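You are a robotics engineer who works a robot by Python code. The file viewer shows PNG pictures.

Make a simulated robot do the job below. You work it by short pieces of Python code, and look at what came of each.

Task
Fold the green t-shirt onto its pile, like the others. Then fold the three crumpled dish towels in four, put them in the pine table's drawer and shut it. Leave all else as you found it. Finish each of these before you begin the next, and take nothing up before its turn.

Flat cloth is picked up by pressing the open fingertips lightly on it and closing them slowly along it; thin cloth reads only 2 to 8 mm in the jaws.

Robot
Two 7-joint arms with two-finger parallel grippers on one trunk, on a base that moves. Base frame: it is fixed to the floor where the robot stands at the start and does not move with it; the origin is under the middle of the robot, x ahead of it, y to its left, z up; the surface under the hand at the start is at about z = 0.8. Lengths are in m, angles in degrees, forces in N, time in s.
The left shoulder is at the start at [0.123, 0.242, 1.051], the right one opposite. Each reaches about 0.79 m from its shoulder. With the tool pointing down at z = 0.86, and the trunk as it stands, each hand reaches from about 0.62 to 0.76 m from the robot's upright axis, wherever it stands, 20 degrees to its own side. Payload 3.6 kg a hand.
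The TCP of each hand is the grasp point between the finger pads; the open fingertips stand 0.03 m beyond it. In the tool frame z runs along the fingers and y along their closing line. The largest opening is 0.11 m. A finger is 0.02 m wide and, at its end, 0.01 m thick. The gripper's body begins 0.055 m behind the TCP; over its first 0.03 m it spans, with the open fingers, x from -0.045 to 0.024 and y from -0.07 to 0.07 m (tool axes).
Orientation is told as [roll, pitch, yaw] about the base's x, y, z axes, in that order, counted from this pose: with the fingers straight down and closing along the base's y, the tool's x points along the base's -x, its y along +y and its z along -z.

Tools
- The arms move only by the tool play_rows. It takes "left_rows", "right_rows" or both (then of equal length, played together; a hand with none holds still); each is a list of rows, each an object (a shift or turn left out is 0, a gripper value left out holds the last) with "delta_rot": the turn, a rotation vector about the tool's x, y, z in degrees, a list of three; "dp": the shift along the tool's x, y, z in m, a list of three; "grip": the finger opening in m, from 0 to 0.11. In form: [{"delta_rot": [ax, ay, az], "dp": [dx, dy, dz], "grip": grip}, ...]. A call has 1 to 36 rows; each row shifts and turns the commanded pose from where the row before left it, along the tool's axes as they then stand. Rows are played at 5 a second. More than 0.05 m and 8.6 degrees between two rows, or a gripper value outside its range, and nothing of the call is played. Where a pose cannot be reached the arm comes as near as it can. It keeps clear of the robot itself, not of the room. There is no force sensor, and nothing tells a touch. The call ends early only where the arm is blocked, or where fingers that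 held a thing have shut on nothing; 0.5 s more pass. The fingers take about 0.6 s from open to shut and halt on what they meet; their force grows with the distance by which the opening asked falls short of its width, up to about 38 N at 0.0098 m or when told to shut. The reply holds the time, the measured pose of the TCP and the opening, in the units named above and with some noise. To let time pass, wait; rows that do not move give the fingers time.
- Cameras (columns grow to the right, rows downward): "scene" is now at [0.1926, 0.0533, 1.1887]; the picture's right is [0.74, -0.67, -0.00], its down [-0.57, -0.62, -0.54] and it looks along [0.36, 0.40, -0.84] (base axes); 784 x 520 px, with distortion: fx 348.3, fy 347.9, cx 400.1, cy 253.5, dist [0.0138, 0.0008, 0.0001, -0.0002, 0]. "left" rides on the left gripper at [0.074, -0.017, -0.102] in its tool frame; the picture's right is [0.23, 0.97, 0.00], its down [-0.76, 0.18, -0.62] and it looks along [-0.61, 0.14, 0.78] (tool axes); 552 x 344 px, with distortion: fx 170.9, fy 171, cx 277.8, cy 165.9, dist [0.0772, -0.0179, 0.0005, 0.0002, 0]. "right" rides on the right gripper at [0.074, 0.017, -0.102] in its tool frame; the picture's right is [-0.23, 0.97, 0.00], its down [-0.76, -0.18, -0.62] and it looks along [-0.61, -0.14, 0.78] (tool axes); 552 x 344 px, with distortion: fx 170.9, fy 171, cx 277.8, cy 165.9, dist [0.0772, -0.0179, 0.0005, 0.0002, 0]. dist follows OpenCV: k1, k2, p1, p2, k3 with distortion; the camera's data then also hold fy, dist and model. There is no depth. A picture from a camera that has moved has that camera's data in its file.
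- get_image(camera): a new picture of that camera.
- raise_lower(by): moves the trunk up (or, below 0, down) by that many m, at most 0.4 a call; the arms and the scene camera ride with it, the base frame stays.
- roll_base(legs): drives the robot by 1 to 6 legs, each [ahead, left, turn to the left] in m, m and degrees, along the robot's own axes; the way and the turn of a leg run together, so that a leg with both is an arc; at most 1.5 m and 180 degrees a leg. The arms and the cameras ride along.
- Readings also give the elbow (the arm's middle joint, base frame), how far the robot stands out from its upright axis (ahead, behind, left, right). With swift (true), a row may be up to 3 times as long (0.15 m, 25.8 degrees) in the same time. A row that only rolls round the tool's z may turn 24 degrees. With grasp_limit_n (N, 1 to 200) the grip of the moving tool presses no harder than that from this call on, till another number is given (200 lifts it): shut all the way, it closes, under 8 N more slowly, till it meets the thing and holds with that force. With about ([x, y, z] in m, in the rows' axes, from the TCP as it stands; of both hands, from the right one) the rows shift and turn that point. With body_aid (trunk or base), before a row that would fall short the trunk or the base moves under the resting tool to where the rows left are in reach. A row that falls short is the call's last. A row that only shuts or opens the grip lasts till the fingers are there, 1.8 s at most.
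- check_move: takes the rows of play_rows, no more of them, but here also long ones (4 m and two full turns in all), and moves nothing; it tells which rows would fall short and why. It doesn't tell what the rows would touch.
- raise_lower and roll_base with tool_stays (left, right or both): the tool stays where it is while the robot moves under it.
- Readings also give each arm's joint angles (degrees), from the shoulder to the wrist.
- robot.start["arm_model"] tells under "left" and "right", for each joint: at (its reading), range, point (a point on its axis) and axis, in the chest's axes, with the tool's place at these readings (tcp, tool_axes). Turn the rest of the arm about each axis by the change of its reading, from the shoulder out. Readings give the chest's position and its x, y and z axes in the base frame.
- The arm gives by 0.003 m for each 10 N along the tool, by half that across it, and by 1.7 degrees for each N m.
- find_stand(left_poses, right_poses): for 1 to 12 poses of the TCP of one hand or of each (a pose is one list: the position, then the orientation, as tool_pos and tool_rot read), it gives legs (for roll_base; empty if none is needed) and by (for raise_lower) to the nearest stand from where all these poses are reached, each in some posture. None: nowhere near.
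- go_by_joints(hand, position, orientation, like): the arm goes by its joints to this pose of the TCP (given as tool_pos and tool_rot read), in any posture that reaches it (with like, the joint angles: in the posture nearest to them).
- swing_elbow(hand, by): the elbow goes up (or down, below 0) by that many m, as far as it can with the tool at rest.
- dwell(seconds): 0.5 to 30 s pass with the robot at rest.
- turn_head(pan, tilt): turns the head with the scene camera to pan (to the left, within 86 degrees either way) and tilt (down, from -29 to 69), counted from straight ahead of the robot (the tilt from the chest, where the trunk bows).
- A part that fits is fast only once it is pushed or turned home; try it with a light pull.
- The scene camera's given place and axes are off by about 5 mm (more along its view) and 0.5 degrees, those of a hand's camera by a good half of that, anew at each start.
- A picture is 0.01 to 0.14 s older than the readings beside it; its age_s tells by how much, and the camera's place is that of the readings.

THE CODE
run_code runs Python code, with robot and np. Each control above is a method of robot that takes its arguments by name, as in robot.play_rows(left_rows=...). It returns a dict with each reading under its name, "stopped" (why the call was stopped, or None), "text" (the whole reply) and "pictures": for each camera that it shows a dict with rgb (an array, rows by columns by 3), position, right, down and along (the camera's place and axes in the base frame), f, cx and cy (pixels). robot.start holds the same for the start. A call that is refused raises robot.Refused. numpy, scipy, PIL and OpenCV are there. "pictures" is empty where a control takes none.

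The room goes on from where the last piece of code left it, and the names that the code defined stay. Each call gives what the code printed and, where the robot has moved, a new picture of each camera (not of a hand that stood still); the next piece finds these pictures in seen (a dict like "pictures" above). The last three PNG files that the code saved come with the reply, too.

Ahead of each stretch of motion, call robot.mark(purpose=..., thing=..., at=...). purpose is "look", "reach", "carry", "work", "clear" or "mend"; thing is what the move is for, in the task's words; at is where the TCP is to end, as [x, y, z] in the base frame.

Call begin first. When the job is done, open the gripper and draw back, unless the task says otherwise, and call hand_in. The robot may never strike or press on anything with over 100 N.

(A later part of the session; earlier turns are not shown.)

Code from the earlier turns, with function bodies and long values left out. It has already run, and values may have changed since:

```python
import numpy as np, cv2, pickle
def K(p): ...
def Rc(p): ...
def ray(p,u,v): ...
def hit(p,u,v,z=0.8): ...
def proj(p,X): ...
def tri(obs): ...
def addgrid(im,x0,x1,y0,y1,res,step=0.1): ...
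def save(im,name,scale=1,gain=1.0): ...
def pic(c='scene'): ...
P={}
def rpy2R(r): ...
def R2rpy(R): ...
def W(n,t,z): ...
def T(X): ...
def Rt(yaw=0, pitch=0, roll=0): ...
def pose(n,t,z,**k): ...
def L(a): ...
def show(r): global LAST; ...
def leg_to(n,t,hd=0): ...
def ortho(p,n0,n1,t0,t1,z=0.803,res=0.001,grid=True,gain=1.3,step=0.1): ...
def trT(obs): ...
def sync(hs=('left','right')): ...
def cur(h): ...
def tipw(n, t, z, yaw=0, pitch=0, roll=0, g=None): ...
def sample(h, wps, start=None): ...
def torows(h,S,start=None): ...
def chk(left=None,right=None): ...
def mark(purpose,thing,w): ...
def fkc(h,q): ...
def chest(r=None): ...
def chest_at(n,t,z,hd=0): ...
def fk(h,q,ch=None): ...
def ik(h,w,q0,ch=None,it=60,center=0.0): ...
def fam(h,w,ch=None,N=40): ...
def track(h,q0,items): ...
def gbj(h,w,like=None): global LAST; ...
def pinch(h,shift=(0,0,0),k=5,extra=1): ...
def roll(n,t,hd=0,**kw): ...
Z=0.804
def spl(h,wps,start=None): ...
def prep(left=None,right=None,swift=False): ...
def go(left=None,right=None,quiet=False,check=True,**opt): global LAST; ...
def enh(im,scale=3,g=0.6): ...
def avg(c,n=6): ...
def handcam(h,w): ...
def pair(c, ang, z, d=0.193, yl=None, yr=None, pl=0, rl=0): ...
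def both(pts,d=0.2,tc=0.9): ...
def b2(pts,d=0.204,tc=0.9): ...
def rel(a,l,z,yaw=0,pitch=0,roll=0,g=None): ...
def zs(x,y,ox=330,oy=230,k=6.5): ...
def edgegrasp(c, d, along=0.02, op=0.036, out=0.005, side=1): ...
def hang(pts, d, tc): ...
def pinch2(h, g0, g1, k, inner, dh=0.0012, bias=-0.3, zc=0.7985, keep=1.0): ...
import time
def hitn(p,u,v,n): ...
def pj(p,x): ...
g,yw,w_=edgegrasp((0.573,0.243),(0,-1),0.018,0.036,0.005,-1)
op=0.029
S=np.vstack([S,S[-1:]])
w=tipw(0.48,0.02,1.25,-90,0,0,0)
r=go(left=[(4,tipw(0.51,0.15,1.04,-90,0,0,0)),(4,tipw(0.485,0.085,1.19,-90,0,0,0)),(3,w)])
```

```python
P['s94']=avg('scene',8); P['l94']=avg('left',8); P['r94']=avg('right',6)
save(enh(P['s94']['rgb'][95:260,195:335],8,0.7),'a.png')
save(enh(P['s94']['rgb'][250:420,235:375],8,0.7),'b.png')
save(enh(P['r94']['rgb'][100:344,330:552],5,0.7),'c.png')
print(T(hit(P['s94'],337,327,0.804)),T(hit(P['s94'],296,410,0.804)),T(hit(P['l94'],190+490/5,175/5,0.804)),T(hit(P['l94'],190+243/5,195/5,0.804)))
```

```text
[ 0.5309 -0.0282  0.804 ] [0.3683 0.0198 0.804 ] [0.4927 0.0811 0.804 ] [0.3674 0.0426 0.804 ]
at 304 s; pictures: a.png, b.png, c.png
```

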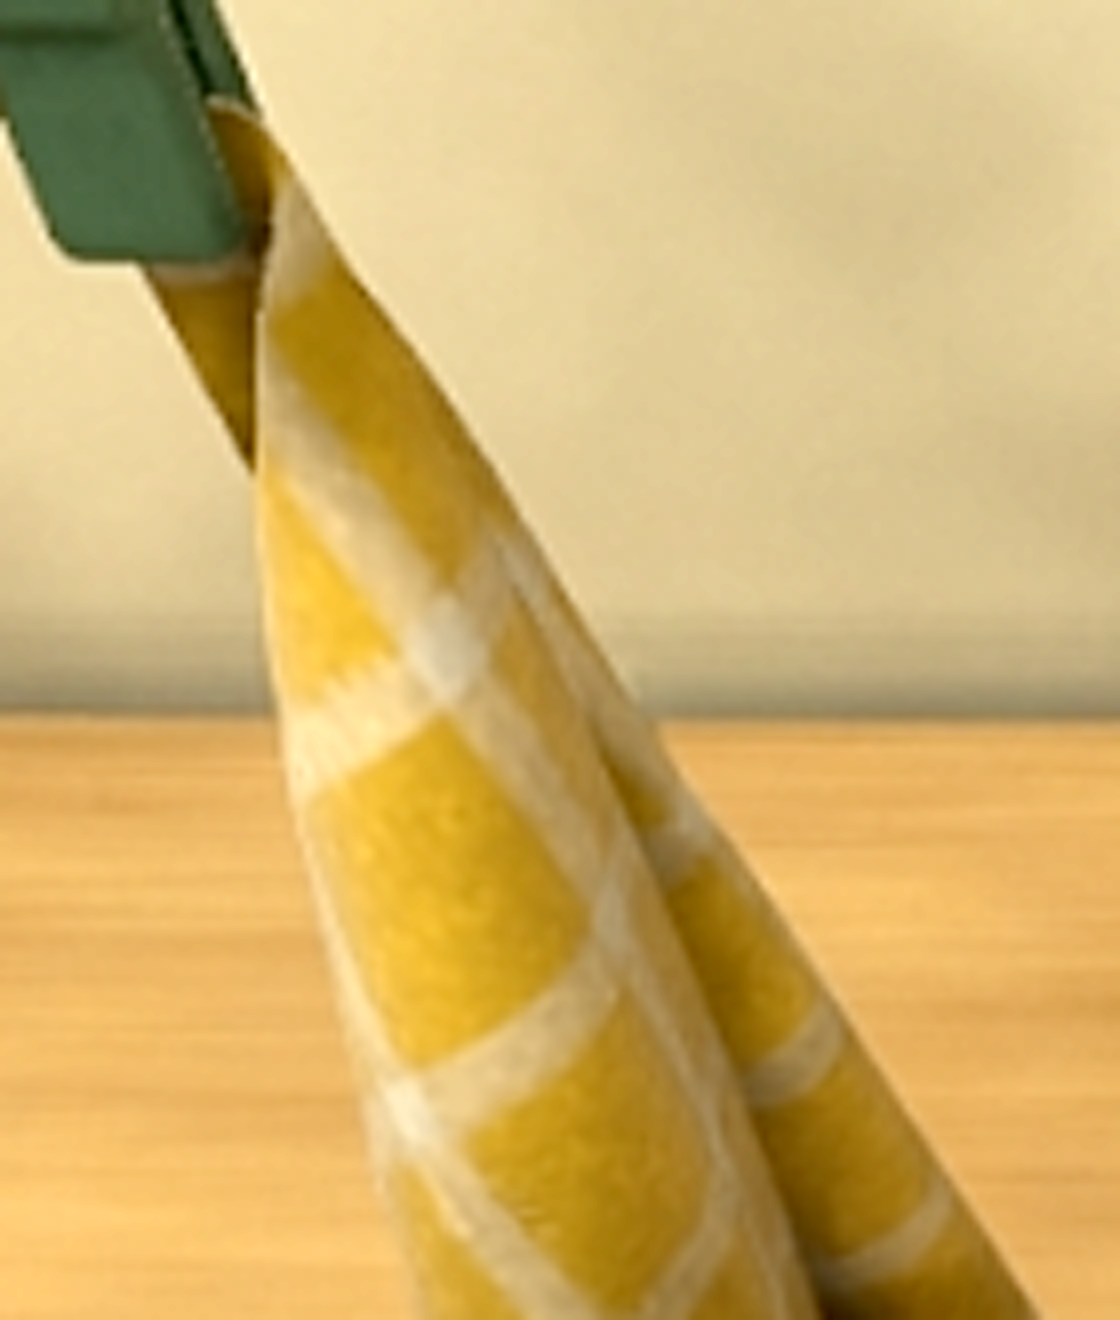

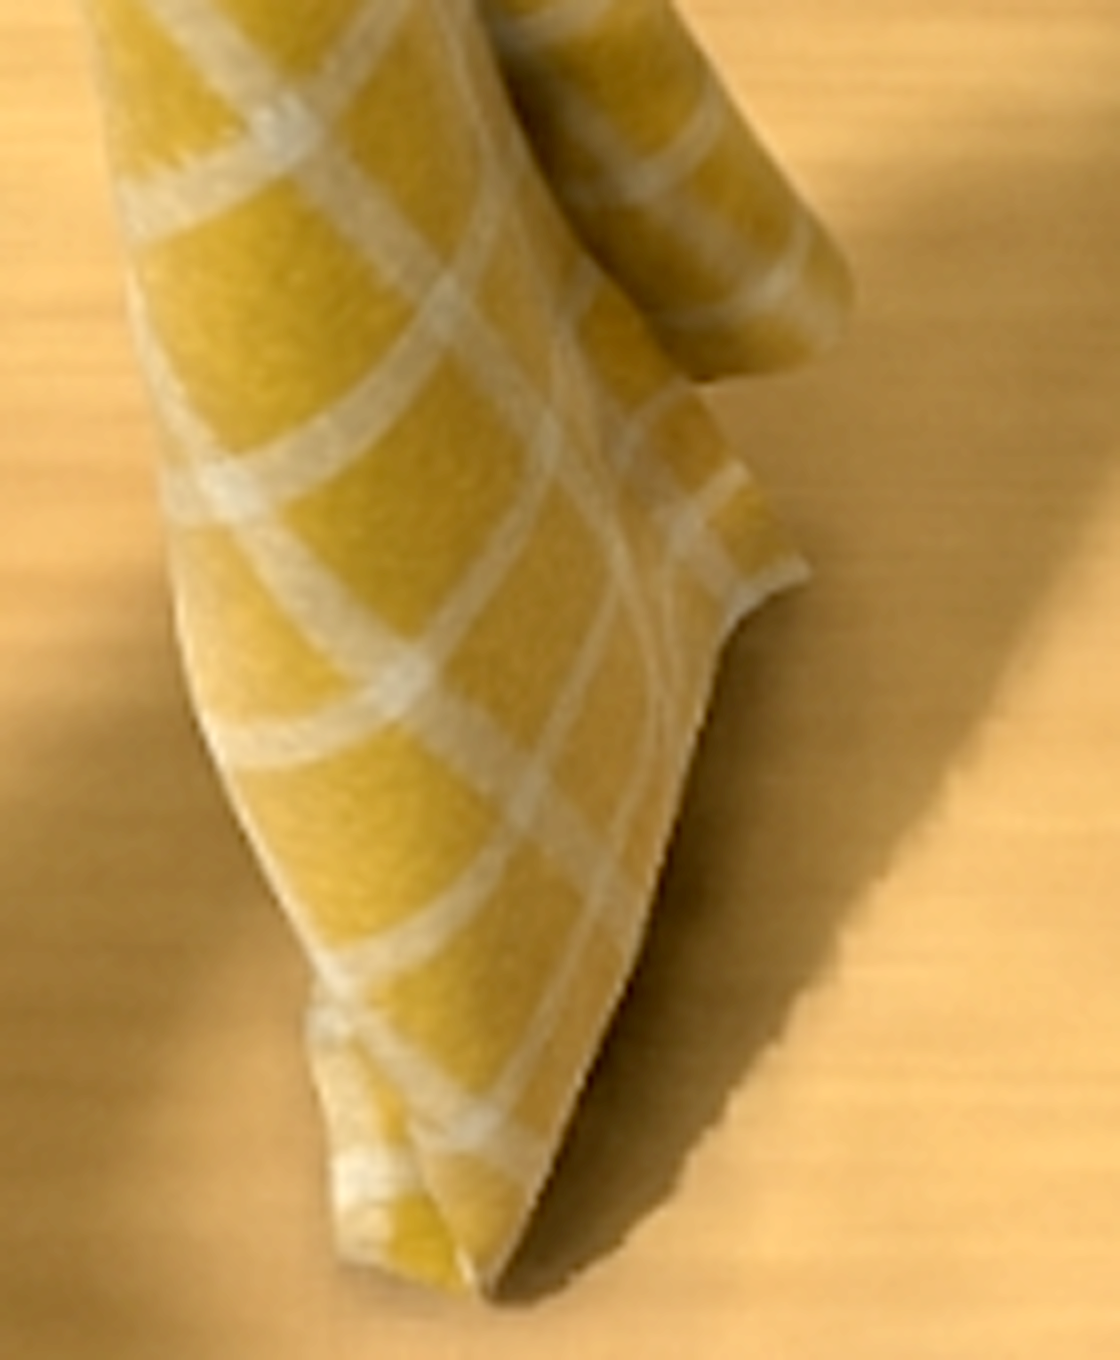

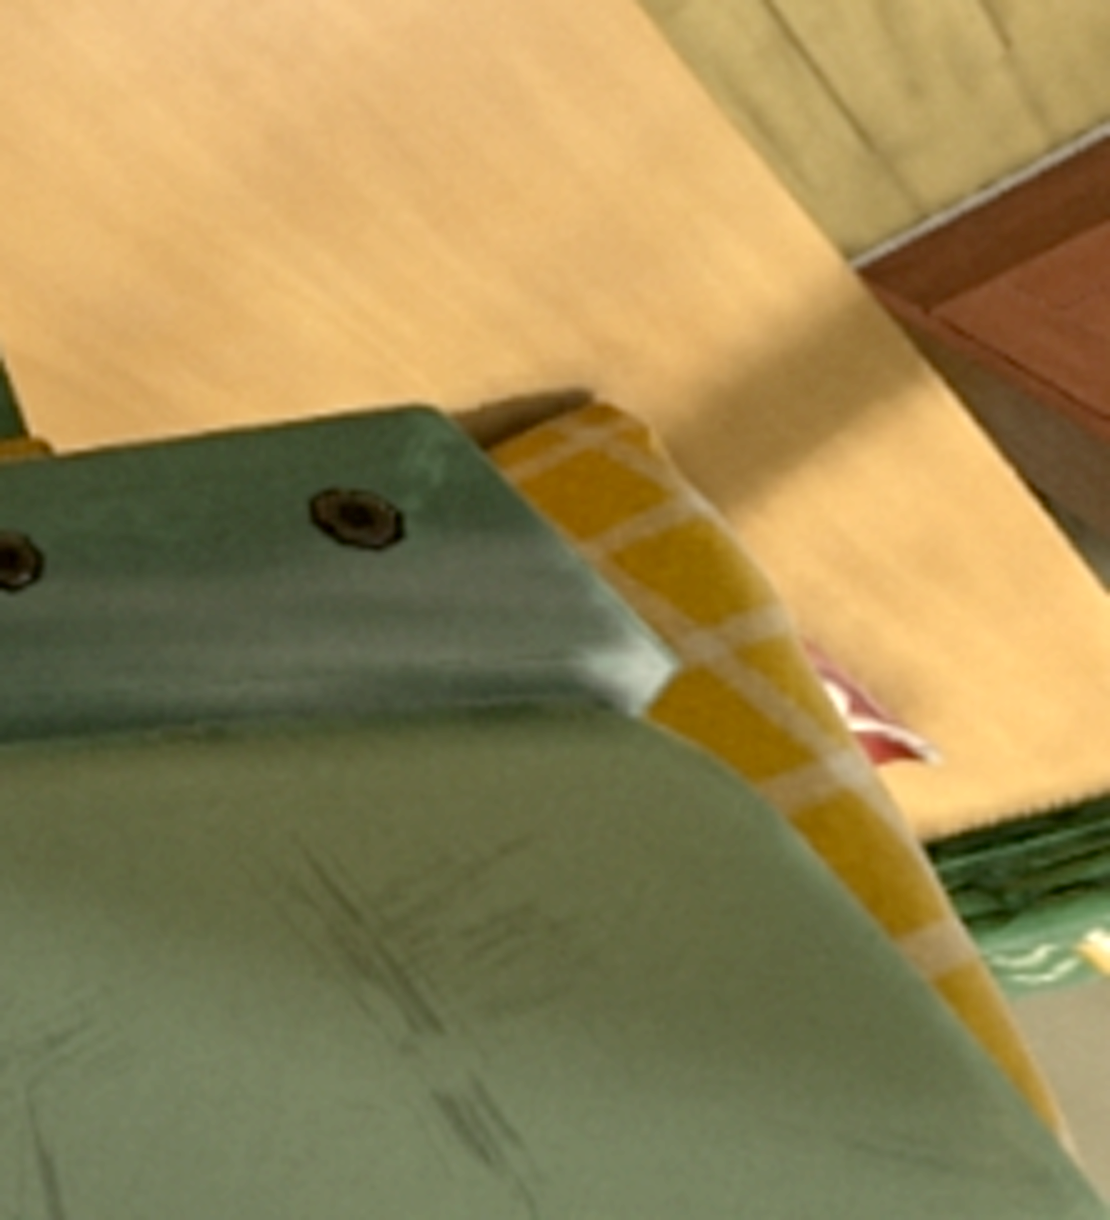

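```python
w=tipw(0.465,0.095,1.125,-90,0,0,0)
mark('mend','yellow dish towel',w)
r=go(left=[(3,tipw(0.475,0.06,1.222,-90,0,0,0)),(4,w)])
r=roll(0.0,-0.055)
P['s95']=avg('scene',4); P['l95']=avg('left',3)
save(enh(P['s95']['rgb'][140:440,180:460],4,0.8),'a.png')
save(ortho(P['s95'],0.32,0.62,-0.10,0.28,0.804,0.0004,step=0.05,gain=1.4),'b.png')
```

```text
left ntz [0.4641 0.0956 1.1539] ypr [-89.9   0.1   0.1] open 0.0019 q [107.6, 50.2, -88.6, 102.8, 142.0, -122.0, 5.7] elb [0.2716 0.3078 1.296 ]
right ntz [ 0.4339 -0.4951  1.0498] ypr [50.  -0.1 -0.1] open 0.0355 q [79.0, 65.4, -71.2, 109.9, 124.5, -118.0, 32.8] elb [ 0.2038 -0.6695  1.2142]
t 306.0 base nt [-0.0004 -0.1541] hd -0.0 chest [ 0.0341 -0.1551  1.2505] bow 5.5 travel [-0.365, 0.398] out [0.52, 0.32, 0.53, 0.58] stopped None
left 7 rows, meas-cmd [-0.9  0.6 -1.1]
left ntz [0.4644 0.1935 1.1545] ypr [-89.9  -0.    0.1] open 0.0019 q [107.7, 50.2, -88.6, 102.8, 142.0, -122.0, 5.7] elb [0.2719 0.407  1.2959]
right ntz [ 0.434  -0.3967  1.0494] ypr [50.  -0.  -0.1] open 0.0355 q [79.0, 65.4, -71.2, 109.9, 124.5, -118.1, 32.8] elb [ 0.2044 -0.5689  1.2139]
t 307.4 base nt [-0.0037 -0.0533] hd -0.0 chest [ 0.0343 -0.0568  1.2505] bow 5.6 travel [-0.364, 0.399] out [0.52, 0.32, 0.53, 0.59] stopped None
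at 308 s; pictures: scene, right, left, a.png, b.png
```

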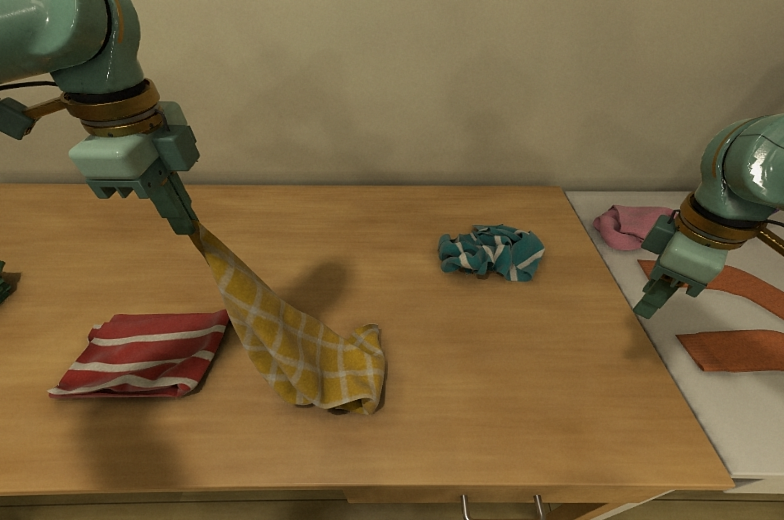

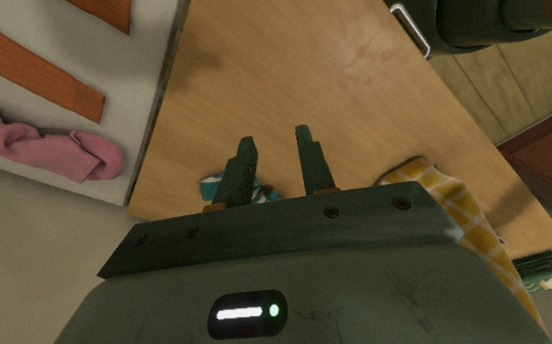

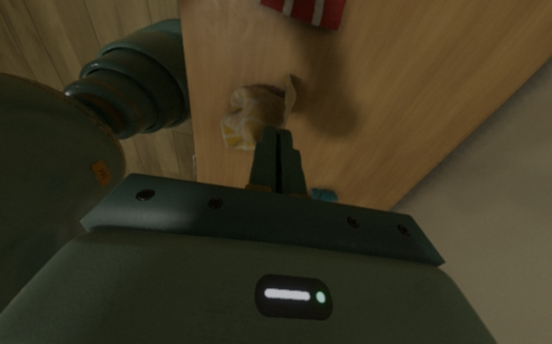

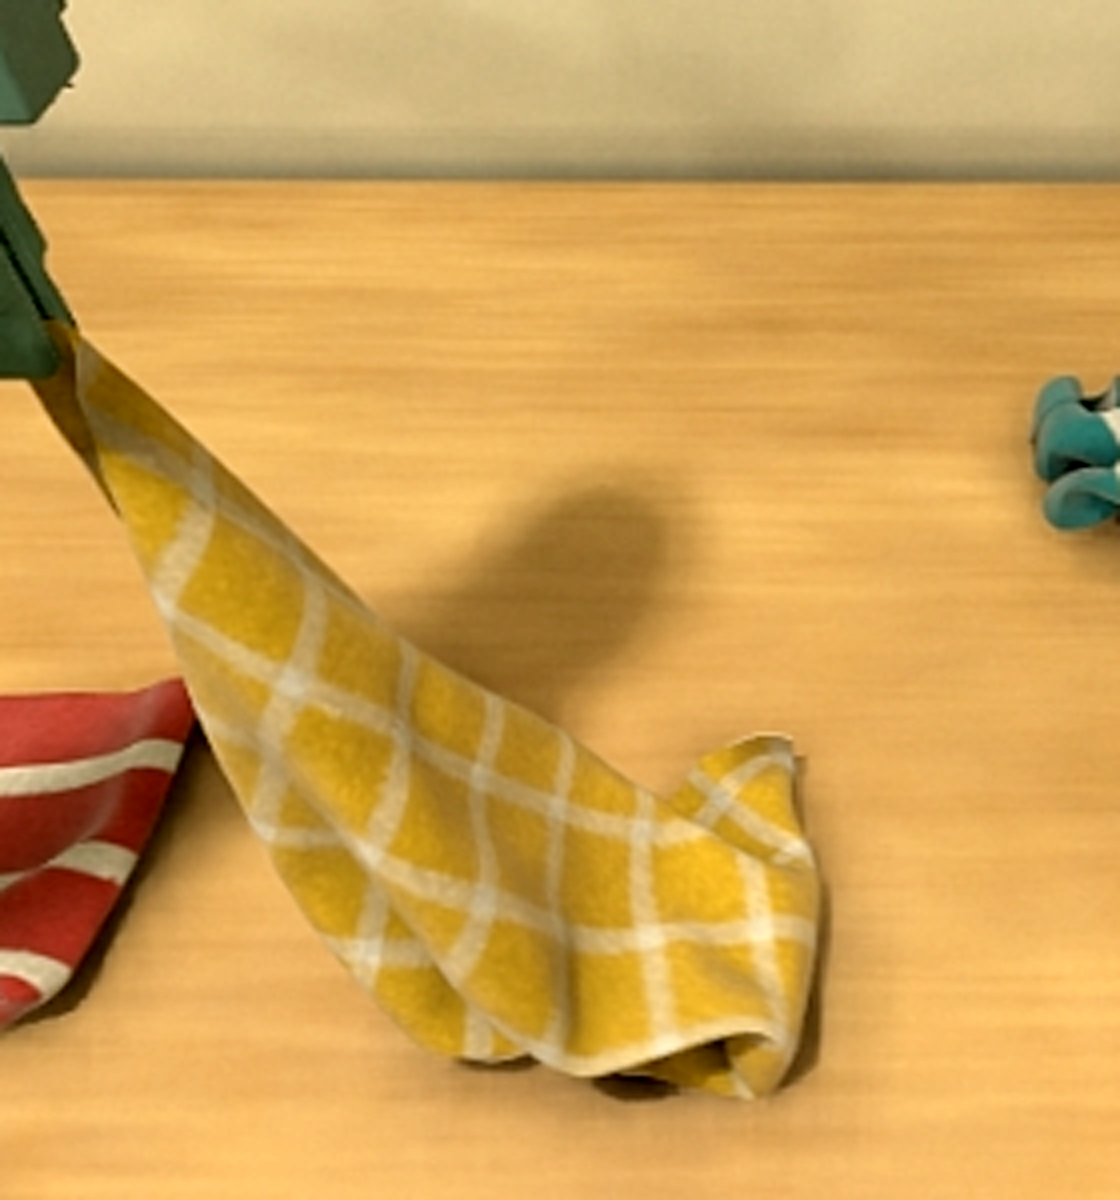

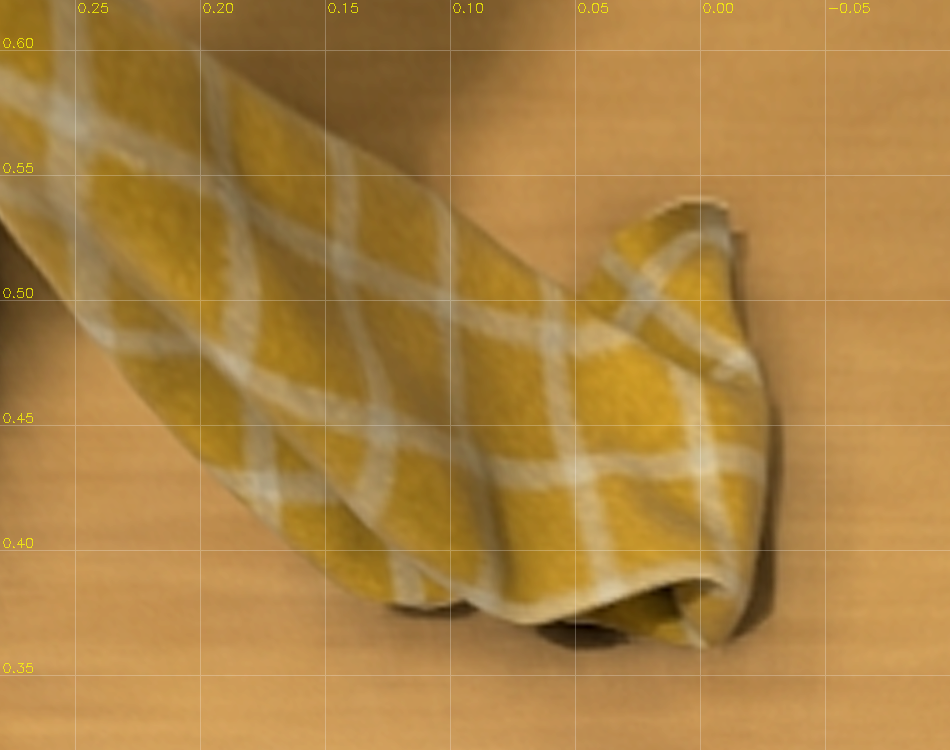

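```python
w=tipw(0.518,-0.012,0.872,100,0,0,0.036)
mark('mend','yellow dish towel',w)
r=go(right=[(5,[0.485,-0.19,0.98,78,0,0,0.036]),(6,w)])
P['s96']=avg('scene',3); P['r96']=avg('right',6)
save(enh(P['r96']['rgb'][0:240,120:440],4,0.8),'a.png')
save(ortho(P['r96'],0.40,0.60,-0.08,0.12,0.804,0.0002,step=0.02,gain=1.6),'b.png')
```

```text
left ntz [0.4645 0.1948 1.1541] ypr [-89.9   0.1   0.1] open 0.0019 q [107.8, 50.2, -88.6, 102.8, 142.1, -122.1, 5.7] elb [0.2719 0.407  1.2959]
right ntz [ 0.5172 -0.0112  0.9019] ypr [99.9 -0.2  0.1] open 0.0355 q [70.0, -7.0, -75.3, 50.9, 92.5, -105.5, -11.3] elb [ 0.333  -0.2316  1.123 ]
t 310.8 base nt [-0.0037 -0.0535] hd -0.0 chest [ 0.0346 -0.0554  1.2499] bow 5.6 travel [-0.364, 0.399] out [0.58, 0.32, 0.53, 0.3] stopped None
right 12 rows, meas-cmd [-0.8  0.8 -0.1]
at 311 s; pictures: scene, right, a.png, b.png
```

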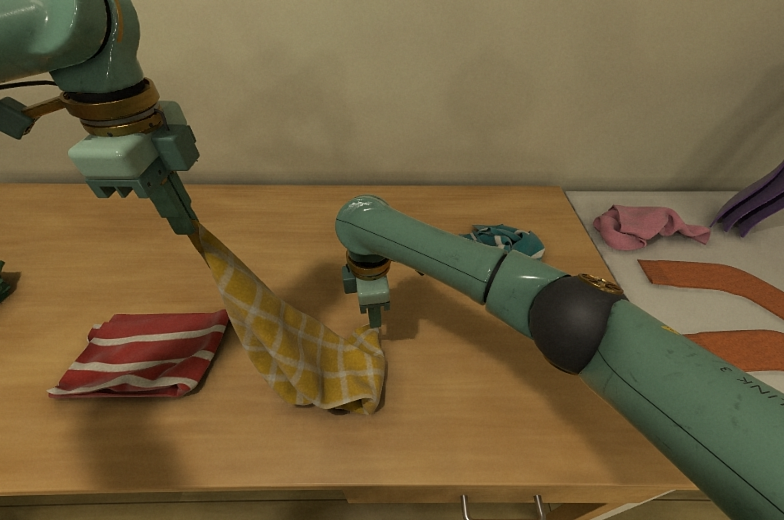

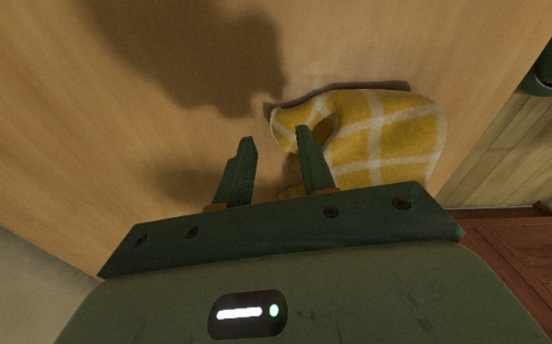

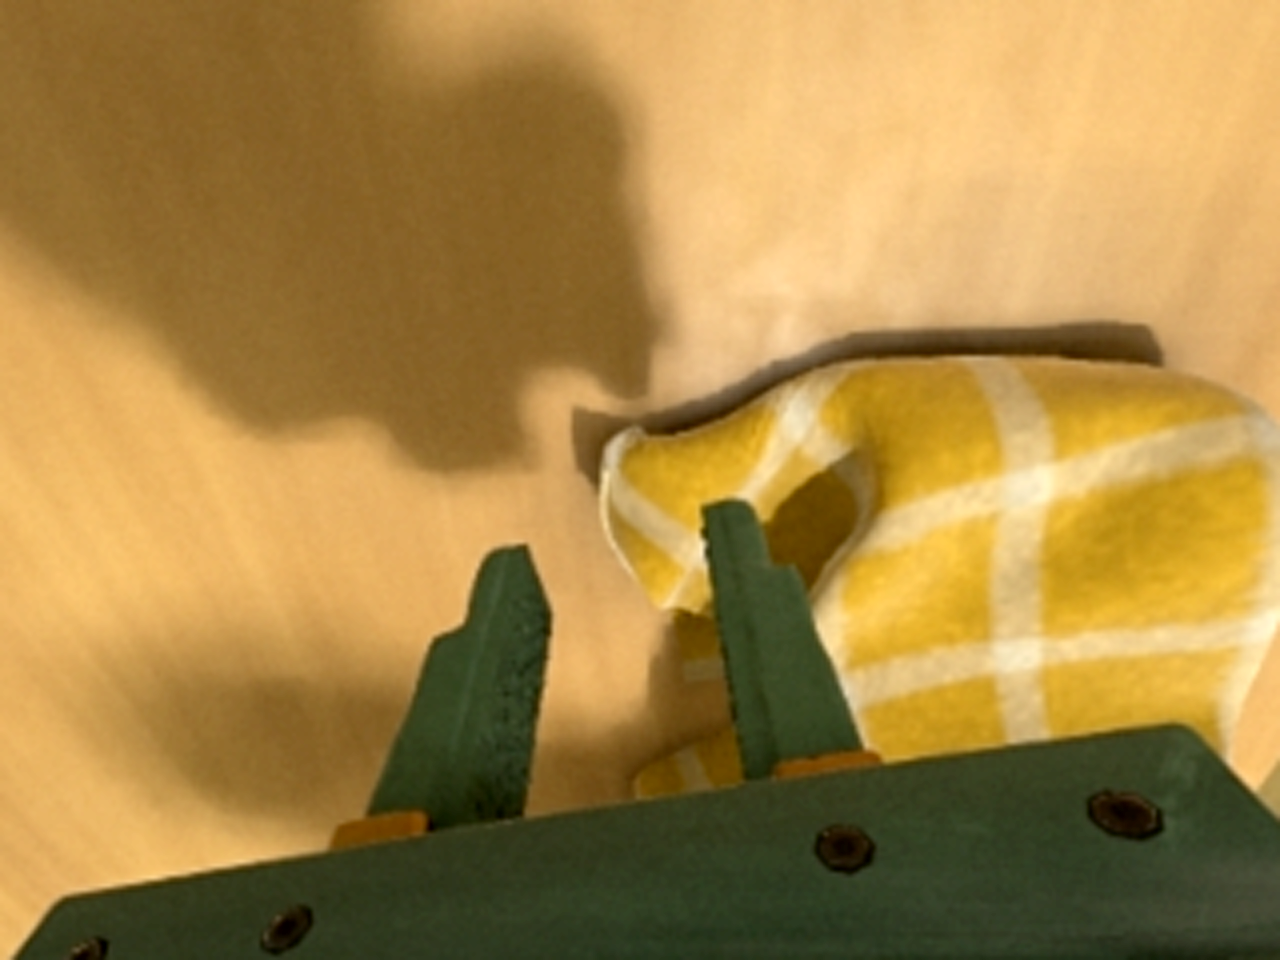

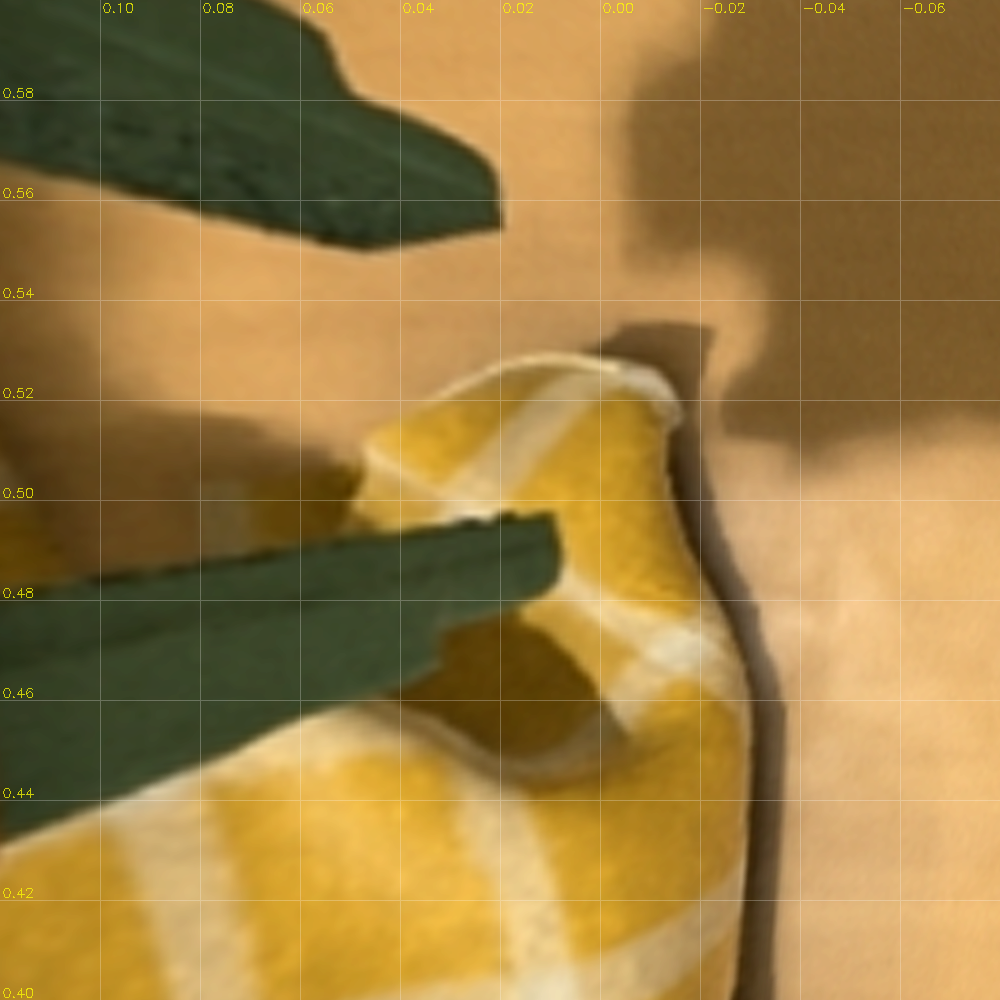

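```python
def trS(ps,uvs,ph,uvh,dt=-0.006):
    q=dict(ps); q['position']=np.array(ps['position'])+W(0,dt,0)-W(0,0,0)
    return trT([(q,*uvs),(ph,*uvh)])
trS(P['s95'],(378,324.5),P['r96'],(278.75,107))
trS(P['s95'],(352.5,333),P['r96'],(286.25,152))
trS(P['s95'],(360,340.5),P['r96'],(294.5,139))
trS(P['s95'],(379,353),P['r96'],(320,105))
P['r96']=avg('right',10)
save(enh(P['r96']['rgb'][80:170,250:350],12,0.8),'a.png')
save(enh(P['s95']['rgb'][310:370,335:400],16,0.8),'b.png')
```

```text
[ 0.5172 -0.0223  0.8312] [array([1.2, 0.7]), array([-0.9,  2.7])]
[0.5079 0.0316 0.8231] [array([-1.2, -1.3]), array([ 1.4, -2.3])]
[0.4968 0.0177 0.8145] [array([-1.6, -1.4]), array([ 1.6, -3. ])]
[ 0.4699 -0.0204  0.8122] [array([-1.4, -0.6]), array([ 1. , -2.6])]
at 311 s; pictures: a.png, b.png
```

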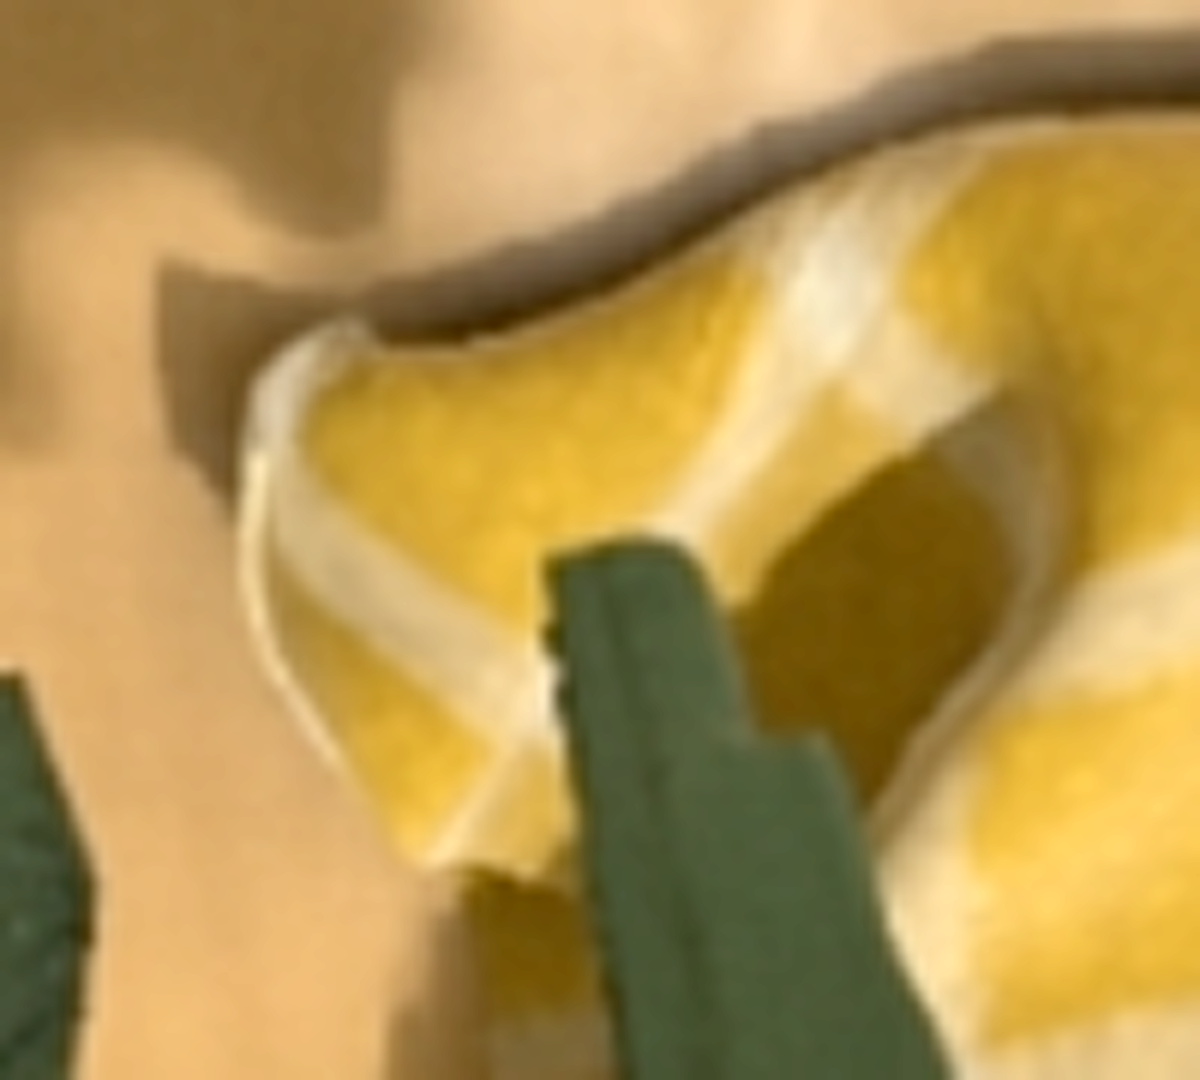

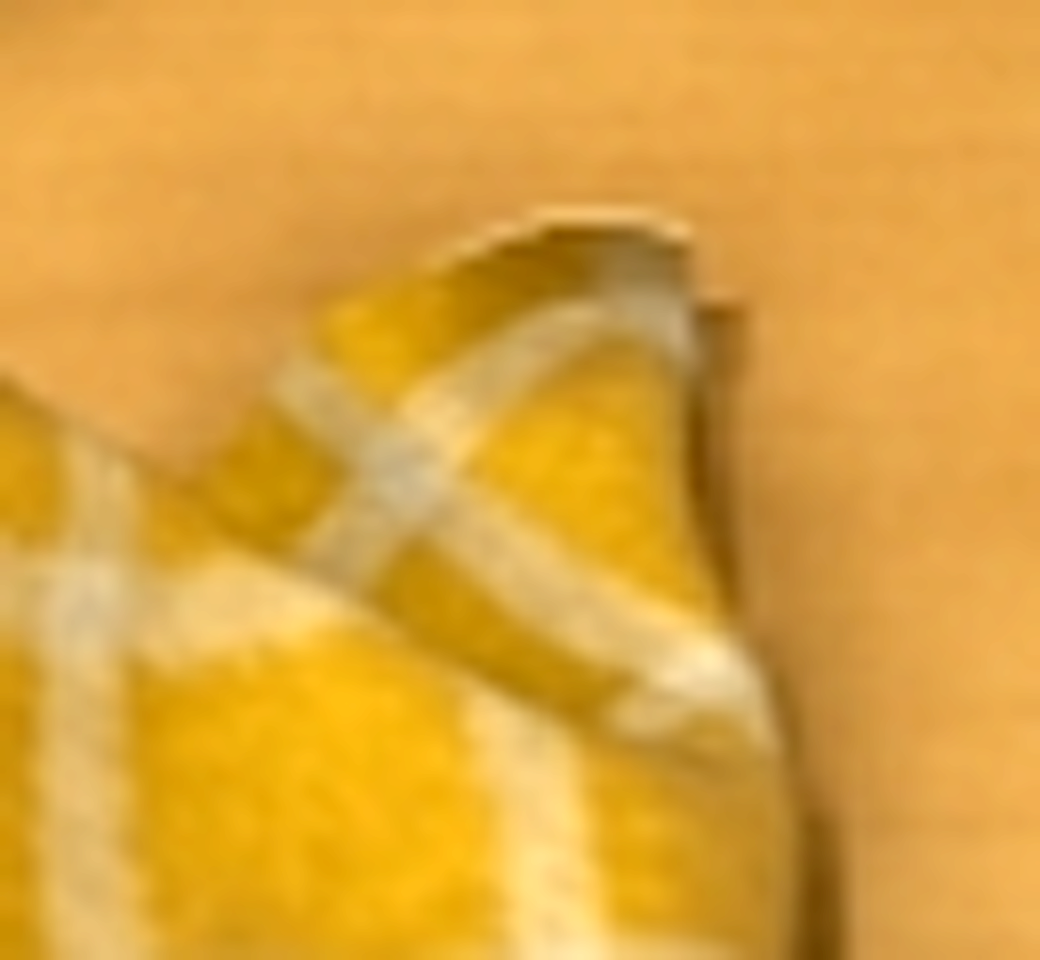

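```python
w=tipw(0.518,-0.004,0.808,93,0,0,0.033)
mark('mend','yellow dish towel',w)
r=go(right=[(4,w)],quiet=True)
P['r97']=avg('right',2)
r=go(right=pinch('right',k=4),quiet=True); print(r['right_opening'])
if r['right_opening']>0.0007:
    r=go(right=[(3,tipw(0.518,-0.015,0.87,92,0,0,0))])
P['r98']=avg('right',3); P['s98']=avg('scene',3)
save(enh(P['r97']['rgb'][0:240,120:440],3,0.8),'a.png')
save(enh(P['r98']['rgb'][0:240,120:440],3,0.8),'b.png')
save(enh(P['s98']['rgb'][280:430,280:430],6,0.8),'c.png')
```

```text
0.0034
left ntz [0.4644 0.1953 1.1539] ypr [-89.9   0.1   0.1] open 0.0019 q [107.7, 50.2, -88.6, 102.8, 142.1, -122.1, 5.8] elb [0.2719 0.407  1.2959]
right ntz [ 0.5171 -0.0135  0.9001] ypr [92.  -0.  -0.2] open 0.0034 q [68.8, -6.4, -73.5, 52.0, 90.9, -106.2, -3.4] elb [ 0.331  -0.2353  1.117 ]
t 320.0 base nt [-0.0037 -0.0535] hd -0.0 chest [ 0.0345 -0.0549  1.2499] bow 5.6 travel [-0.364, 0.399] out [0.58, 0.32, 0.53, 0.3] stopped None
right 3 rows, meas-cmd [-0.9  1.5  0.1]
at 320 s; pictures: scene, right, a.png, b.png, c.png
```

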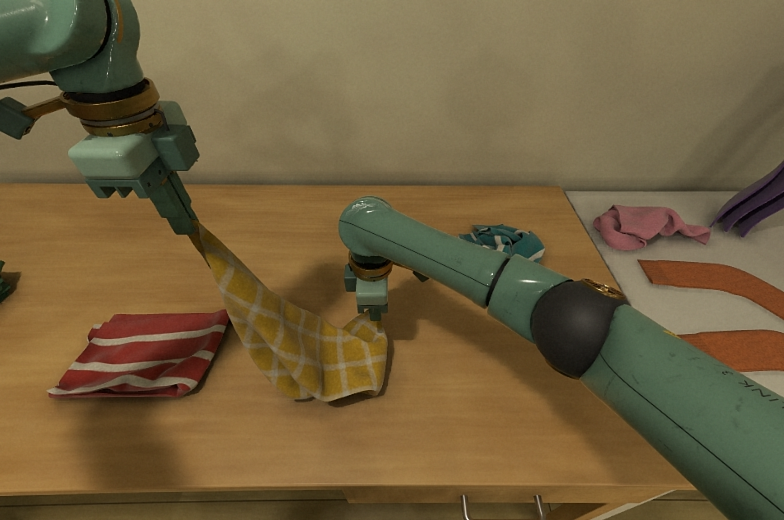

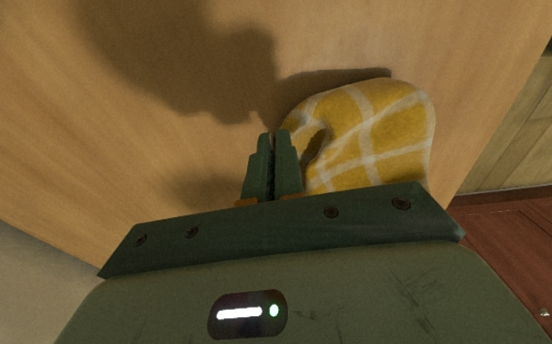

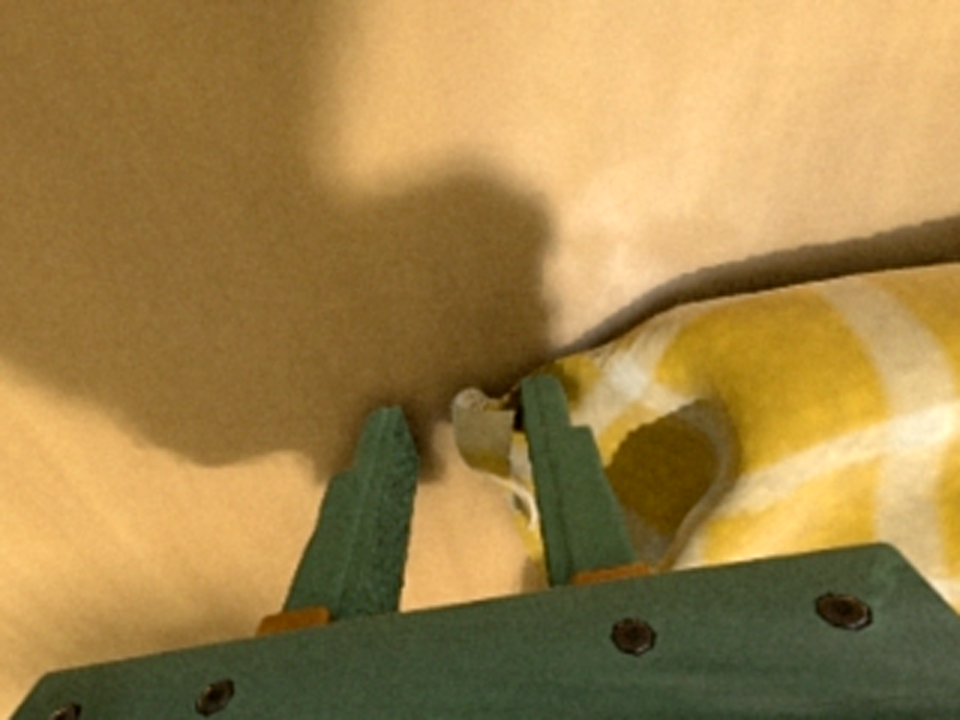

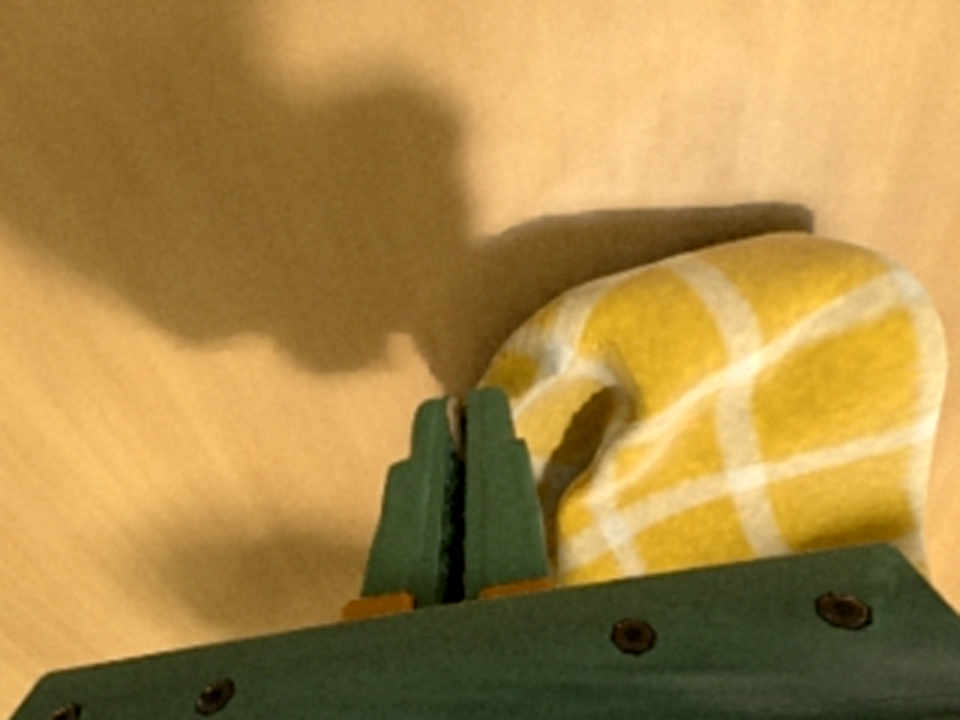

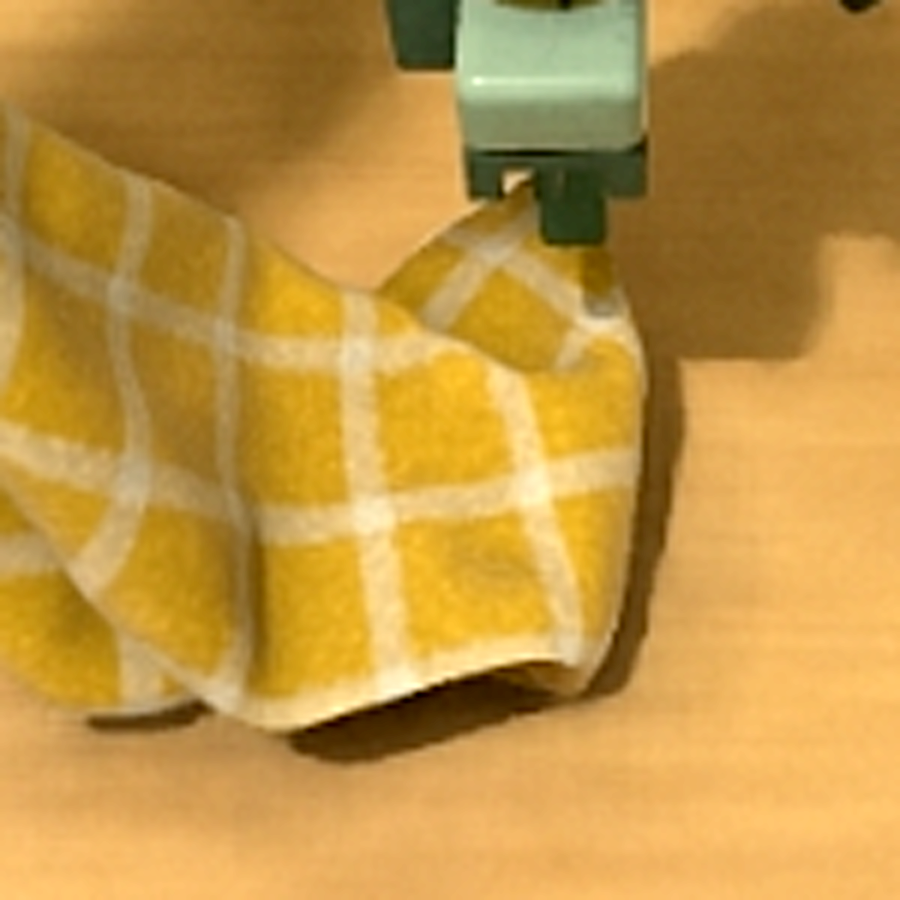

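```python
tc=-0.005; d=0.43
wl=tipw(0.55,tc+d/2,1.17,-90,0,0,0); wr=tipw(0.55,tc-d/2,1.17,90,0,0,0)
mark('mend','yellow dish towel',wr)
r=go(left=[(6,tipw(0.51,0.203,1.155,-90,0,0,0)),(6,wl)],
     right=[(6,tipw(0.53,-0.13,1.04,90,0,0,0)),(6,wr)])
P['s99']=avg('scene',1); P['r99']=avg('right',2)
save(enh(P['s99']['rgb'][120:330,170:560],4,0.8),'a.png')
```

```text
left ntz [0.5494 0.2115 1.1999] ypr [-90.    0.1   0.1] open 0.0019 q [110.4, 38.3, -87.9, 73.9, 145.7, -130.7, -5.6] elb [0.3083 0.3561 1.317 ]
right ntz [ 0.55   -0.2182  1.1997] ypr [90.2 -0.2  0.1] open 0.0032 q [103.4, 24.2, -75.6, 71.1, 145.4, -140.4, 11.9] elb [ 0.3456 -0.3995  1.2961]
t 322.8 base nt [-0.0037 -0.0535] hd -0.0 chest [ 0.0345 -0.0553  1.2502] bow 5.6 travel [-0.364, 0.399] out [0.61, 0.32, 0.48, 0.42] stopped None
left 12 rows, meas-cmd [-0.6  1.5 -0.1]
right 12 rows, meas-cmd [-0.   1.8 -0.3]
at 323 s; pictures: scene, right, left, a.png
```

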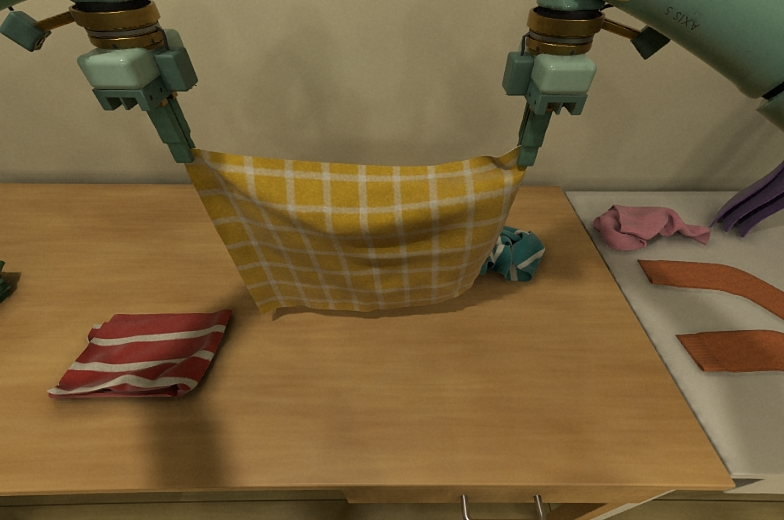

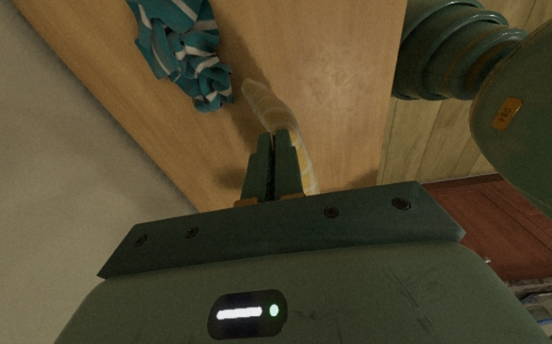

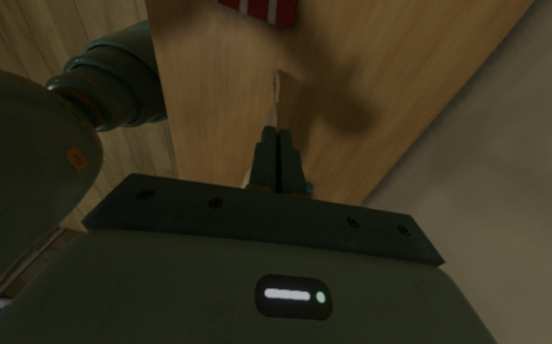

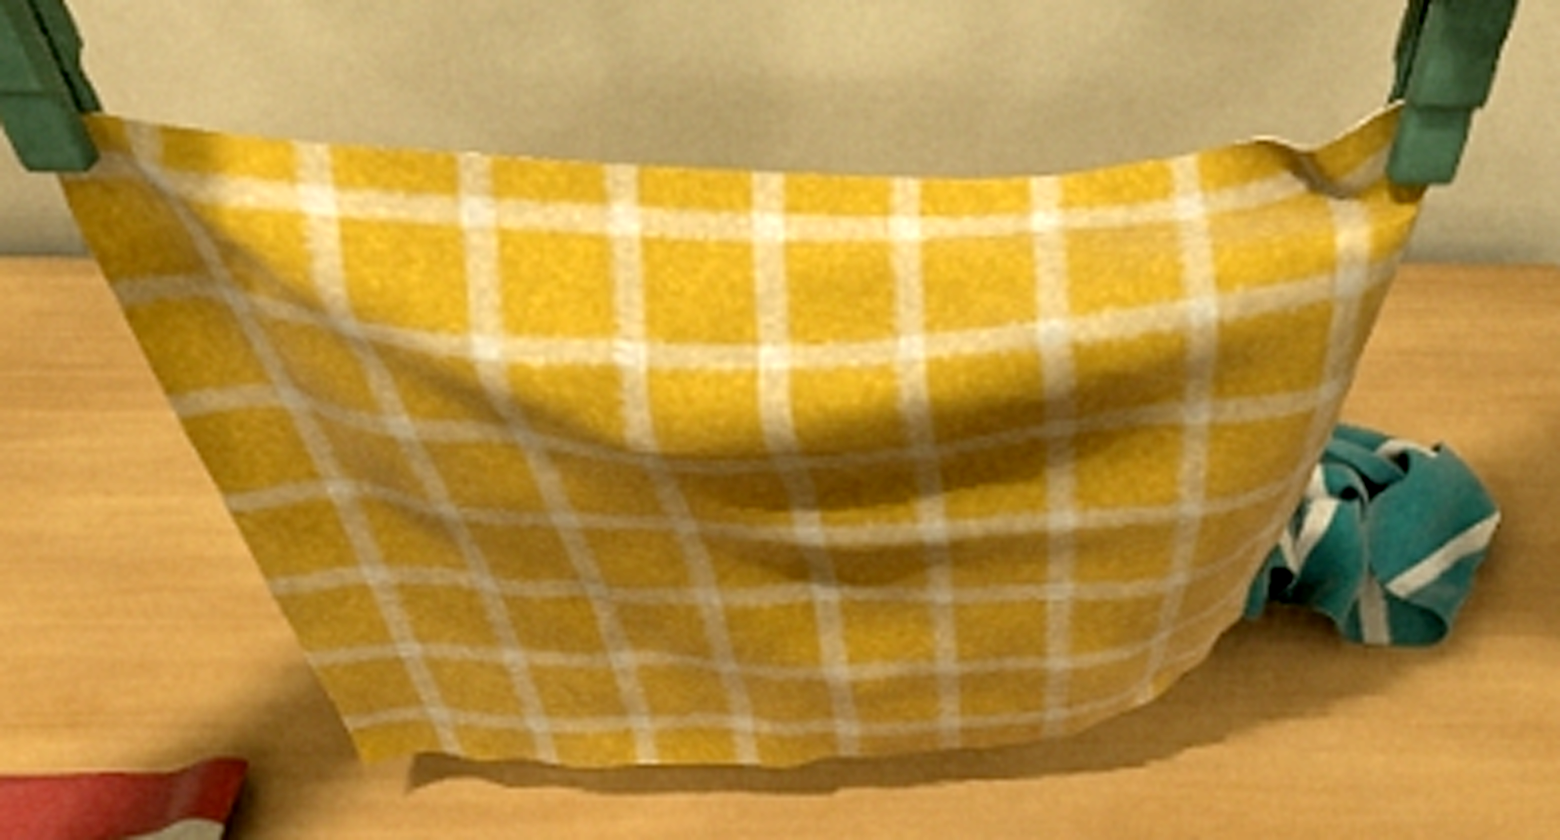

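```python
time.sleep(1.5)
P['s100']=avg('scene',3); P['r100']=avg('right',4)
save(enh(P['s100']['rgb'][120:330,170:560],4,0.8),'a.png')
save(enh(P['r100']['rgb'][40:220,190:370],6,0.8),'b.png')
```

```text
at 324 s; pictures: a.png, b.png
```

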